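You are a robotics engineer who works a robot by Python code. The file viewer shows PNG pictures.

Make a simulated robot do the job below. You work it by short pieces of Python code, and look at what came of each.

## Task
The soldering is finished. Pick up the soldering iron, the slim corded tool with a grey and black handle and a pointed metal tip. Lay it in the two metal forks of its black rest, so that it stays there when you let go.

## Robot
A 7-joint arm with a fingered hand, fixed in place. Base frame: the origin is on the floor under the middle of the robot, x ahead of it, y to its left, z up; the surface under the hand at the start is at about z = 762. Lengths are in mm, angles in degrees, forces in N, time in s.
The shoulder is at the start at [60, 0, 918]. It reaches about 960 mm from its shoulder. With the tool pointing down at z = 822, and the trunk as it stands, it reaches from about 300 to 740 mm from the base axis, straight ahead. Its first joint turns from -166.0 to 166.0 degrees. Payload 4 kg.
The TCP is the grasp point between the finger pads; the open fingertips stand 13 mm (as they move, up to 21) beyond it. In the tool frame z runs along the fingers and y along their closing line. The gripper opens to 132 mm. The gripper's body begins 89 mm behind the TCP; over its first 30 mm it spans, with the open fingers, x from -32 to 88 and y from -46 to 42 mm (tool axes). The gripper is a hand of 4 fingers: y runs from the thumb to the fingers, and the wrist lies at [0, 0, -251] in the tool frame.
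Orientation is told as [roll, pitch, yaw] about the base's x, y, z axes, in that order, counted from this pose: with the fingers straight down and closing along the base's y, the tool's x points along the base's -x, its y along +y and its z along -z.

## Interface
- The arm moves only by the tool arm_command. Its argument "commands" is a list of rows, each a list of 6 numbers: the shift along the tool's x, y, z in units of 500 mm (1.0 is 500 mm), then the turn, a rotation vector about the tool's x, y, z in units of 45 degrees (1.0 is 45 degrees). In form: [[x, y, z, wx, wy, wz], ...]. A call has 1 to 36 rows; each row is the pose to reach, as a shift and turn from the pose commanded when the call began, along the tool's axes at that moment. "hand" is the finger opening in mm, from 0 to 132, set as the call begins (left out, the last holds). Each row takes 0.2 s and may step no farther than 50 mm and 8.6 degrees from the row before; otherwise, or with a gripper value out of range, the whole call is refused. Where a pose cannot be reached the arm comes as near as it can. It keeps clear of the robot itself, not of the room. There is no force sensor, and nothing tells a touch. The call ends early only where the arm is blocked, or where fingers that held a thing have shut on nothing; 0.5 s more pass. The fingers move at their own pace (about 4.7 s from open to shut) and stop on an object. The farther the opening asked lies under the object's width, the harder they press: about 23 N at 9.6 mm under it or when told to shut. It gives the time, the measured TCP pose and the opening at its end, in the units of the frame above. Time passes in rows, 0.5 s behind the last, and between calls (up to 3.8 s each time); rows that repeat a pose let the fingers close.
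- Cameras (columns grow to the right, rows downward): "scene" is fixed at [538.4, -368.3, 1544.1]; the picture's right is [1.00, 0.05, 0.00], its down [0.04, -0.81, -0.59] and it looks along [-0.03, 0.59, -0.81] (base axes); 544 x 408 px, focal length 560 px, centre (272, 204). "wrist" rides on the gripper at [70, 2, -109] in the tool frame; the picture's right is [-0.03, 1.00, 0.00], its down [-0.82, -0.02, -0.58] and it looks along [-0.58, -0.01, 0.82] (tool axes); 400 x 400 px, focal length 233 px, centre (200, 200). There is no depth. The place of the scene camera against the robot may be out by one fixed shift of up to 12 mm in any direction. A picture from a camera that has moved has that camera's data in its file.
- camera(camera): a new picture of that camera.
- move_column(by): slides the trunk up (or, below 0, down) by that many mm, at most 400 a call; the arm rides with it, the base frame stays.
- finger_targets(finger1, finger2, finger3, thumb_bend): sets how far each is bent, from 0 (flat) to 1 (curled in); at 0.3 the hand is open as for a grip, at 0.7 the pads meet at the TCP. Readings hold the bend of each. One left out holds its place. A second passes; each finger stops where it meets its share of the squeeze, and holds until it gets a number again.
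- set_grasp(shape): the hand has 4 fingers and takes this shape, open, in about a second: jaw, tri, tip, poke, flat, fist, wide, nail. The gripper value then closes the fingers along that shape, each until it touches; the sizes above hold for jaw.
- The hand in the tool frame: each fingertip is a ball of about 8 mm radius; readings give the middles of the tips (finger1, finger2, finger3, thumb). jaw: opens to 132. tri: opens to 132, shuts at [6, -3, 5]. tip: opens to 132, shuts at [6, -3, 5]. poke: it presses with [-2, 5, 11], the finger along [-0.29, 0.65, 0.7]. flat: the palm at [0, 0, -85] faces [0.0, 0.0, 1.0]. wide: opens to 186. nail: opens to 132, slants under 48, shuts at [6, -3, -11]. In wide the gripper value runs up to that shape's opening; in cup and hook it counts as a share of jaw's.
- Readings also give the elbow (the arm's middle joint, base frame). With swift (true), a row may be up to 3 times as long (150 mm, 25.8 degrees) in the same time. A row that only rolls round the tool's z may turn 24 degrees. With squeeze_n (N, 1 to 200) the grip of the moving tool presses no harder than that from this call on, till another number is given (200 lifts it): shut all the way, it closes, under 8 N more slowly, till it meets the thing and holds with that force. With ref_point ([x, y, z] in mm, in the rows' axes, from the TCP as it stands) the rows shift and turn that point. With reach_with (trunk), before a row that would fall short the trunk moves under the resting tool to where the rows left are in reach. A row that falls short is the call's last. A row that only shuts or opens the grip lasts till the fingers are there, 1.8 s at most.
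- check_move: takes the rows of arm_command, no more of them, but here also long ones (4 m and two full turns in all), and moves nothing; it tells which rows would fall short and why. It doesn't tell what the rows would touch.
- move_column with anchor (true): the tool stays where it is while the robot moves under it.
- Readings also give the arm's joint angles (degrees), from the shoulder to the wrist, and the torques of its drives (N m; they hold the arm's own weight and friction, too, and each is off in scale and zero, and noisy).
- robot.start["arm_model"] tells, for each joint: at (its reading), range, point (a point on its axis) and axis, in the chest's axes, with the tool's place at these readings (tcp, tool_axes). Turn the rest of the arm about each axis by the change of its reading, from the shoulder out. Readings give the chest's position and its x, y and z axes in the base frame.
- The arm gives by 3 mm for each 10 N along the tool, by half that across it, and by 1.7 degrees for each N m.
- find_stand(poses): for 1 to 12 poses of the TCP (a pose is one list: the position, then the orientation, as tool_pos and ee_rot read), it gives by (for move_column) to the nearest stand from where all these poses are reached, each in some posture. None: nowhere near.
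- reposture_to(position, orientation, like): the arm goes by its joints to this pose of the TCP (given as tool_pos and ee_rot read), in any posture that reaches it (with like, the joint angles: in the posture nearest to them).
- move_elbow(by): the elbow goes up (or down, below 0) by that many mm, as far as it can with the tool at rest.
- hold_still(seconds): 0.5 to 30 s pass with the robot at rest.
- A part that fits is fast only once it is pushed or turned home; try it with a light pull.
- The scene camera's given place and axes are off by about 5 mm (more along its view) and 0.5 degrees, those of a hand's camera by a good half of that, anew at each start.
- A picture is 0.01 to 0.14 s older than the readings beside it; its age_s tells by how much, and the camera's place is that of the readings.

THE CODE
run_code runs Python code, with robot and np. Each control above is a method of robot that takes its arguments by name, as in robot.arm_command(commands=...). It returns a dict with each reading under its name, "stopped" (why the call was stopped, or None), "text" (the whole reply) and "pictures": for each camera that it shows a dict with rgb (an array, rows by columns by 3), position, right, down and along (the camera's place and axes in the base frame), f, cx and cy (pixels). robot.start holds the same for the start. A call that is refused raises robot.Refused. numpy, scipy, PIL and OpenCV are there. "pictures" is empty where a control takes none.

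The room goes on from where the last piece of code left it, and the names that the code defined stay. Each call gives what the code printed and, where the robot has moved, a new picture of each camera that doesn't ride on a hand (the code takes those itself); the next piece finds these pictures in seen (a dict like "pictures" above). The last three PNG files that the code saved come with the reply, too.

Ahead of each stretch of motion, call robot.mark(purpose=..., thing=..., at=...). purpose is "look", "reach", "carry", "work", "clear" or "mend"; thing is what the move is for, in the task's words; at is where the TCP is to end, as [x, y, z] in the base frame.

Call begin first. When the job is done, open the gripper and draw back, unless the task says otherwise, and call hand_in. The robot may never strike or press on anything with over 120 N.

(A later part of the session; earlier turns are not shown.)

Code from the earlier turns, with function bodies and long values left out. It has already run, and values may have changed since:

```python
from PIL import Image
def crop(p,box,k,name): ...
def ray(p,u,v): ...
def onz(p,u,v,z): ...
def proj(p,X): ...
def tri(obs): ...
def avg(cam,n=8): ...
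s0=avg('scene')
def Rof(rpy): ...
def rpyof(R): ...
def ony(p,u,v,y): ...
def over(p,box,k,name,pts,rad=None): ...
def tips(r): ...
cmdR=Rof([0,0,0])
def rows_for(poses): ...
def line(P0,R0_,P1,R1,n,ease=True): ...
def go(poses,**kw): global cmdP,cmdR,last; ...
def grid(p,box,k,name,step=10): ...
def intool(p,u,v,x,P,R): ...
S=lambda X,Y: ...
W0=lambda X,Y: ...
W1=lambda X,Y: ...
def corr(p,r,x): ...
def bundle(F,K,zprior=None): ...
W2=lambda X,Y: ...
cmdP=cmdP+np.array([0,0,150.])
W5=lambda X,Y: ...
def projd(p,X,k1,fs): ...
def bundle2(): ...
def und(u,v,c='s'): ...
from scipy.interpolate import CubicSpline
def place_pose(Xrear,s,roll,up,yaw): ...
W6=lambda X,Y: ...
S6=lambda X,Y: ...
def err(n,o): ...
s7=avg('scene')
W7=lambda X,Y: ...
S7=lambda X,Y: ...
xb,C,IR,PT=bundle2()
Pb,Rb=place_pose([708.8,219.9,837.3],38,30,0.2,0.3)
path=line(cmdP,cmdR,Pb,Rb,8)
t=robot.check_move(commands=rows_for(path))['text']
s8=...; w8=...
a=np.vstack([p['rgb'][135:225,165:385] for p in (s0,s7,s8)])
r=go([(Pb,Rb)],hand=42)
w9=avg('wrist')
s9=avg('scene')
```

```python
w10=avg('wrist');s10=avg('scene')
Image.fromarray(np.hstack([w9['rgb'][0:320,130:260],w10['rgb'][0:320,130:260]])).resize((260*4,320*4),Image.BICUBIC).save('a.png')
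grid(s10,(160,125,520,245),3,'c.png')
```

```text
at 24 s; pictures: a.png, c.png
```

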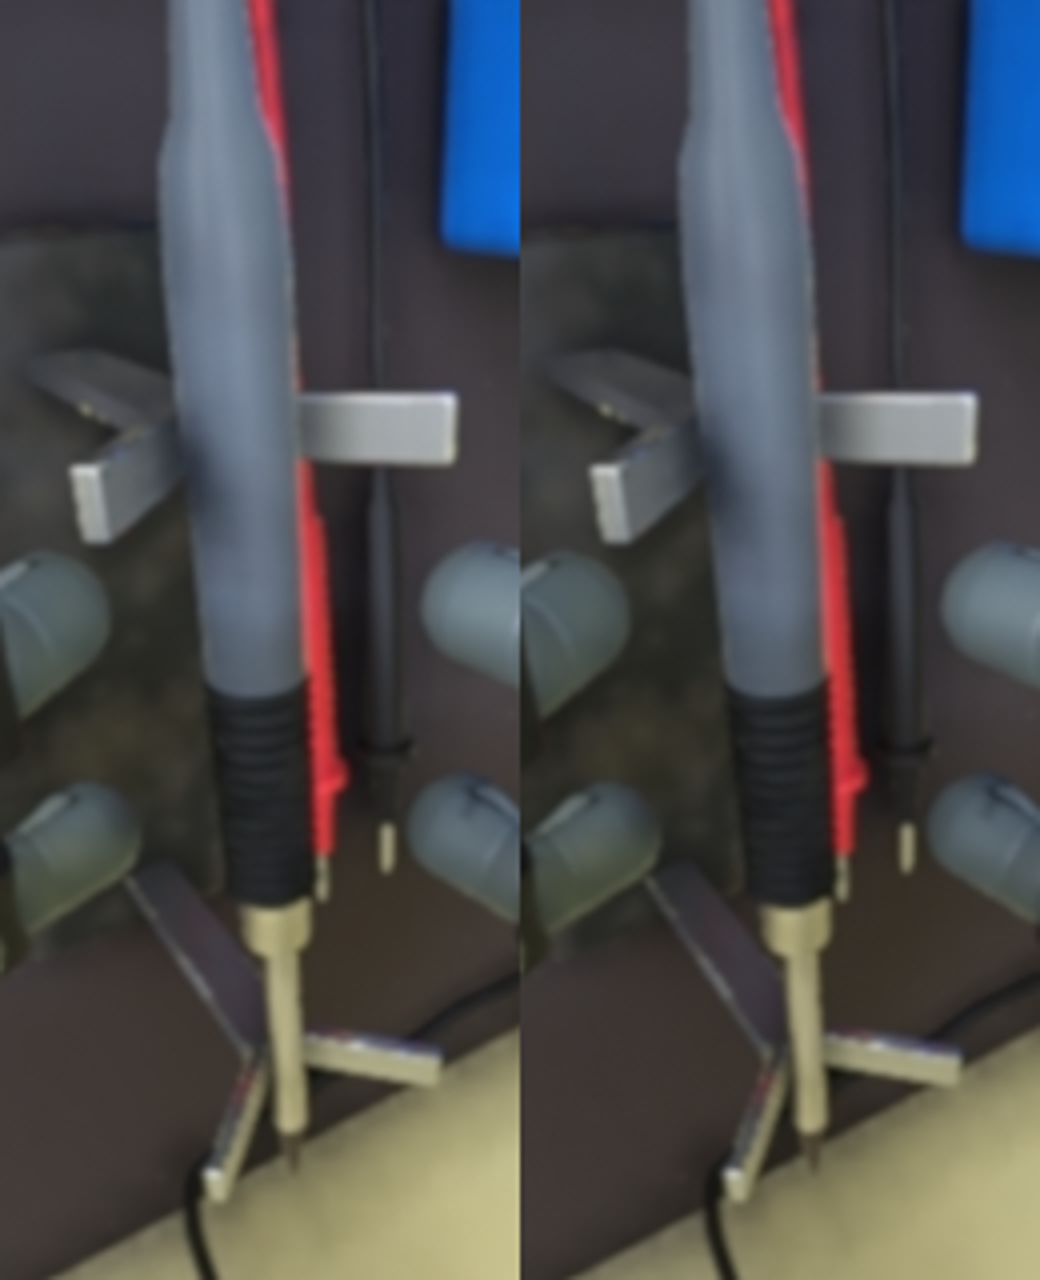

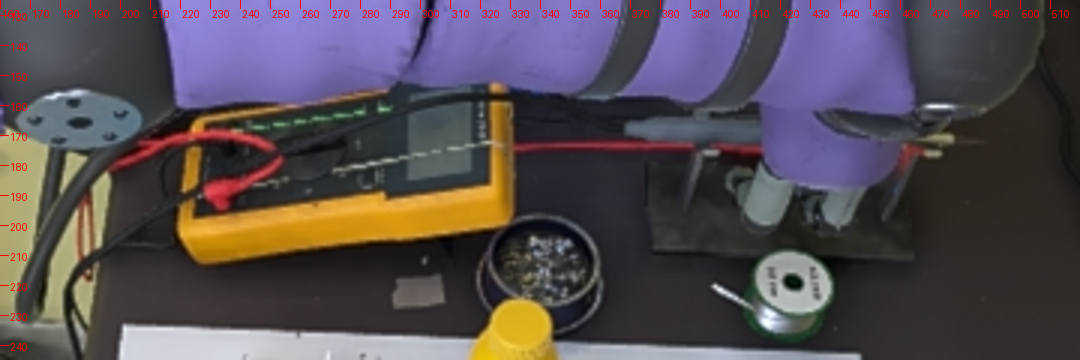

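```python
z=cmdR[:,2]
W=np.array([cmdP,cmdP-25*z,cmdP-52*z+[-4,0,0],[715,168,935],[640,135,990]])
tt=np.r_[0,np.cumsum(np.linalg.norm(np.diff(W,axis=0),axis=1))];cs=CubicSpline(tt/tt[-1],W,bc_type='natural')
path=[]
for i in range(1,15):
    t=i/14;t=min(1,.35*t+.65*(3*t*t-2*t**3));path.append((cs(t),cmdR))
for P,R in path[1::2]:print(P,proj(s0,P-251*R[:,2]))
t=robot.check_move(commands=rows_for(path))['text'];print(t)
if t.startswith('every'):
    robot.mark(purpose='clear',thing='soldering iron',at=[640,135,990])
    r=go(path)
    w11=avg('wrist');s11=avg('scene');r11=r
    crop(w11,(0,0,400,400),3,'a.png');grid(s11,(300,125,520,225),5,'c.png')
```

```text
[749.6 209.5 858.3] [476.7 132.6]
[746.4 194.4 884.5] [483.2 126. ]
[731.7 178.2 915. ] [480.5 116.1]
[706.6 163.6 943.2] [465.7 105.2]
[678.8 150.9 965.1] [444.2  96.6]
[654.8 140.9 980.9] [423.1  90.3]
[640. 135. 990.] [409.1  86.6]
every row is in reach
fingertips at the last pose, as now bent (base frame): [[623.0, 163.0, 1001.0], [659.0, 163.0, 1000.0], [658.0, 112.0, 971.0], [622.0, 113.0, 972.0]]
time: 27.6
tool_pos: [639.3, 135.7, 988.2]
ee_rot: [30.0, 0.9, -1.2]
opening: 41.9
shape: jaw
bend: [0.57, 0.57, 0.57, 0.57]
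fingertips: [[17.3, 28.7, 4.8], [-18.2, 29.0, 4.4], [-17.6, -29.3, 4.5], [17.3, -28.5, 5.1]]
joint angles: [8.1, 41.5, 15.2, 76.2, 22.4, 63.5, -95.4]
joint torques: [-0.23, -20.46, 2.29, -6.72, 0.44, 0.17, 0.01]
elbow: [333.3, -31.5, 1323.4]
joints allow a turn about the tool's z of: [290.0, -120.0]
trunk travel left (down, up): [-513.0, 77.0]
chest position: [0.9, 0.3, 1067.1]
chest axes: [[1.0, -0.0002, -0.0002], [0.0002, 1.0, 0.0], [0.0002, 0.0, 1.0]]
stopped None
at 28 s; pictures: scene, a.png, c.png
```

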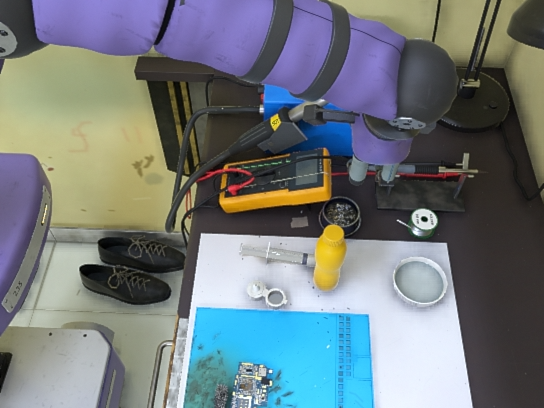

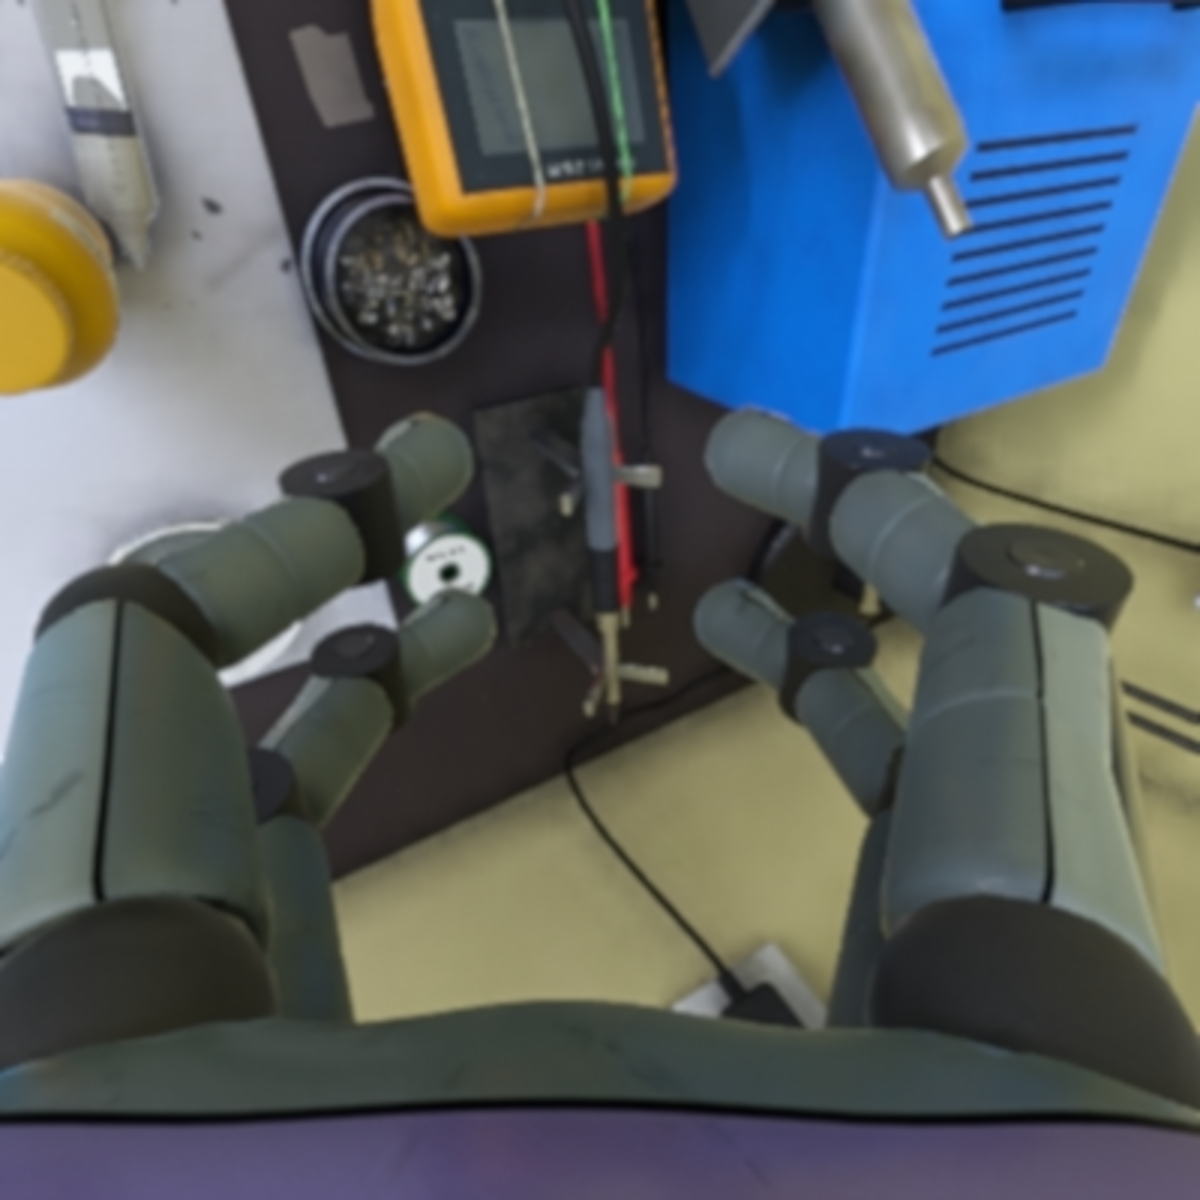

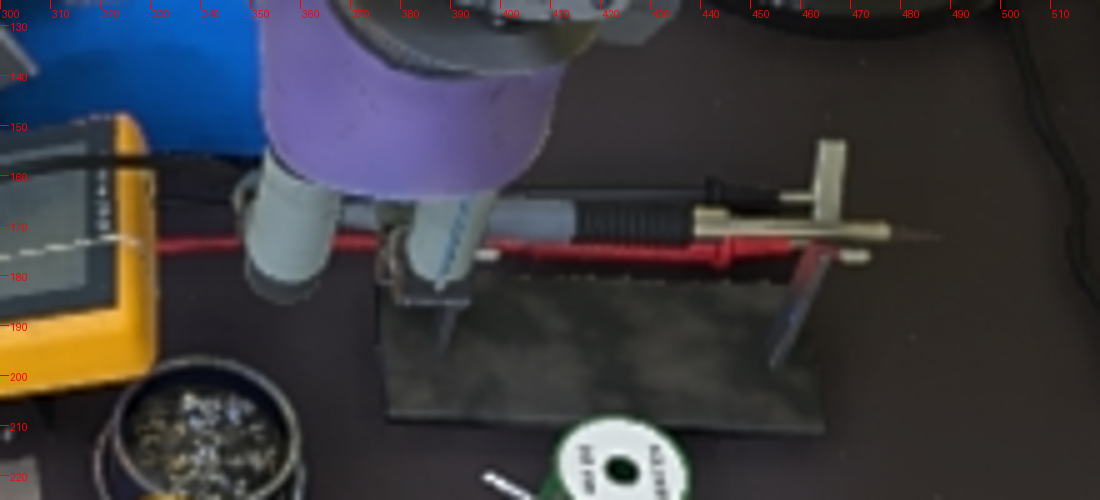

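Request:
hand_in()

```text
Handed in.
```

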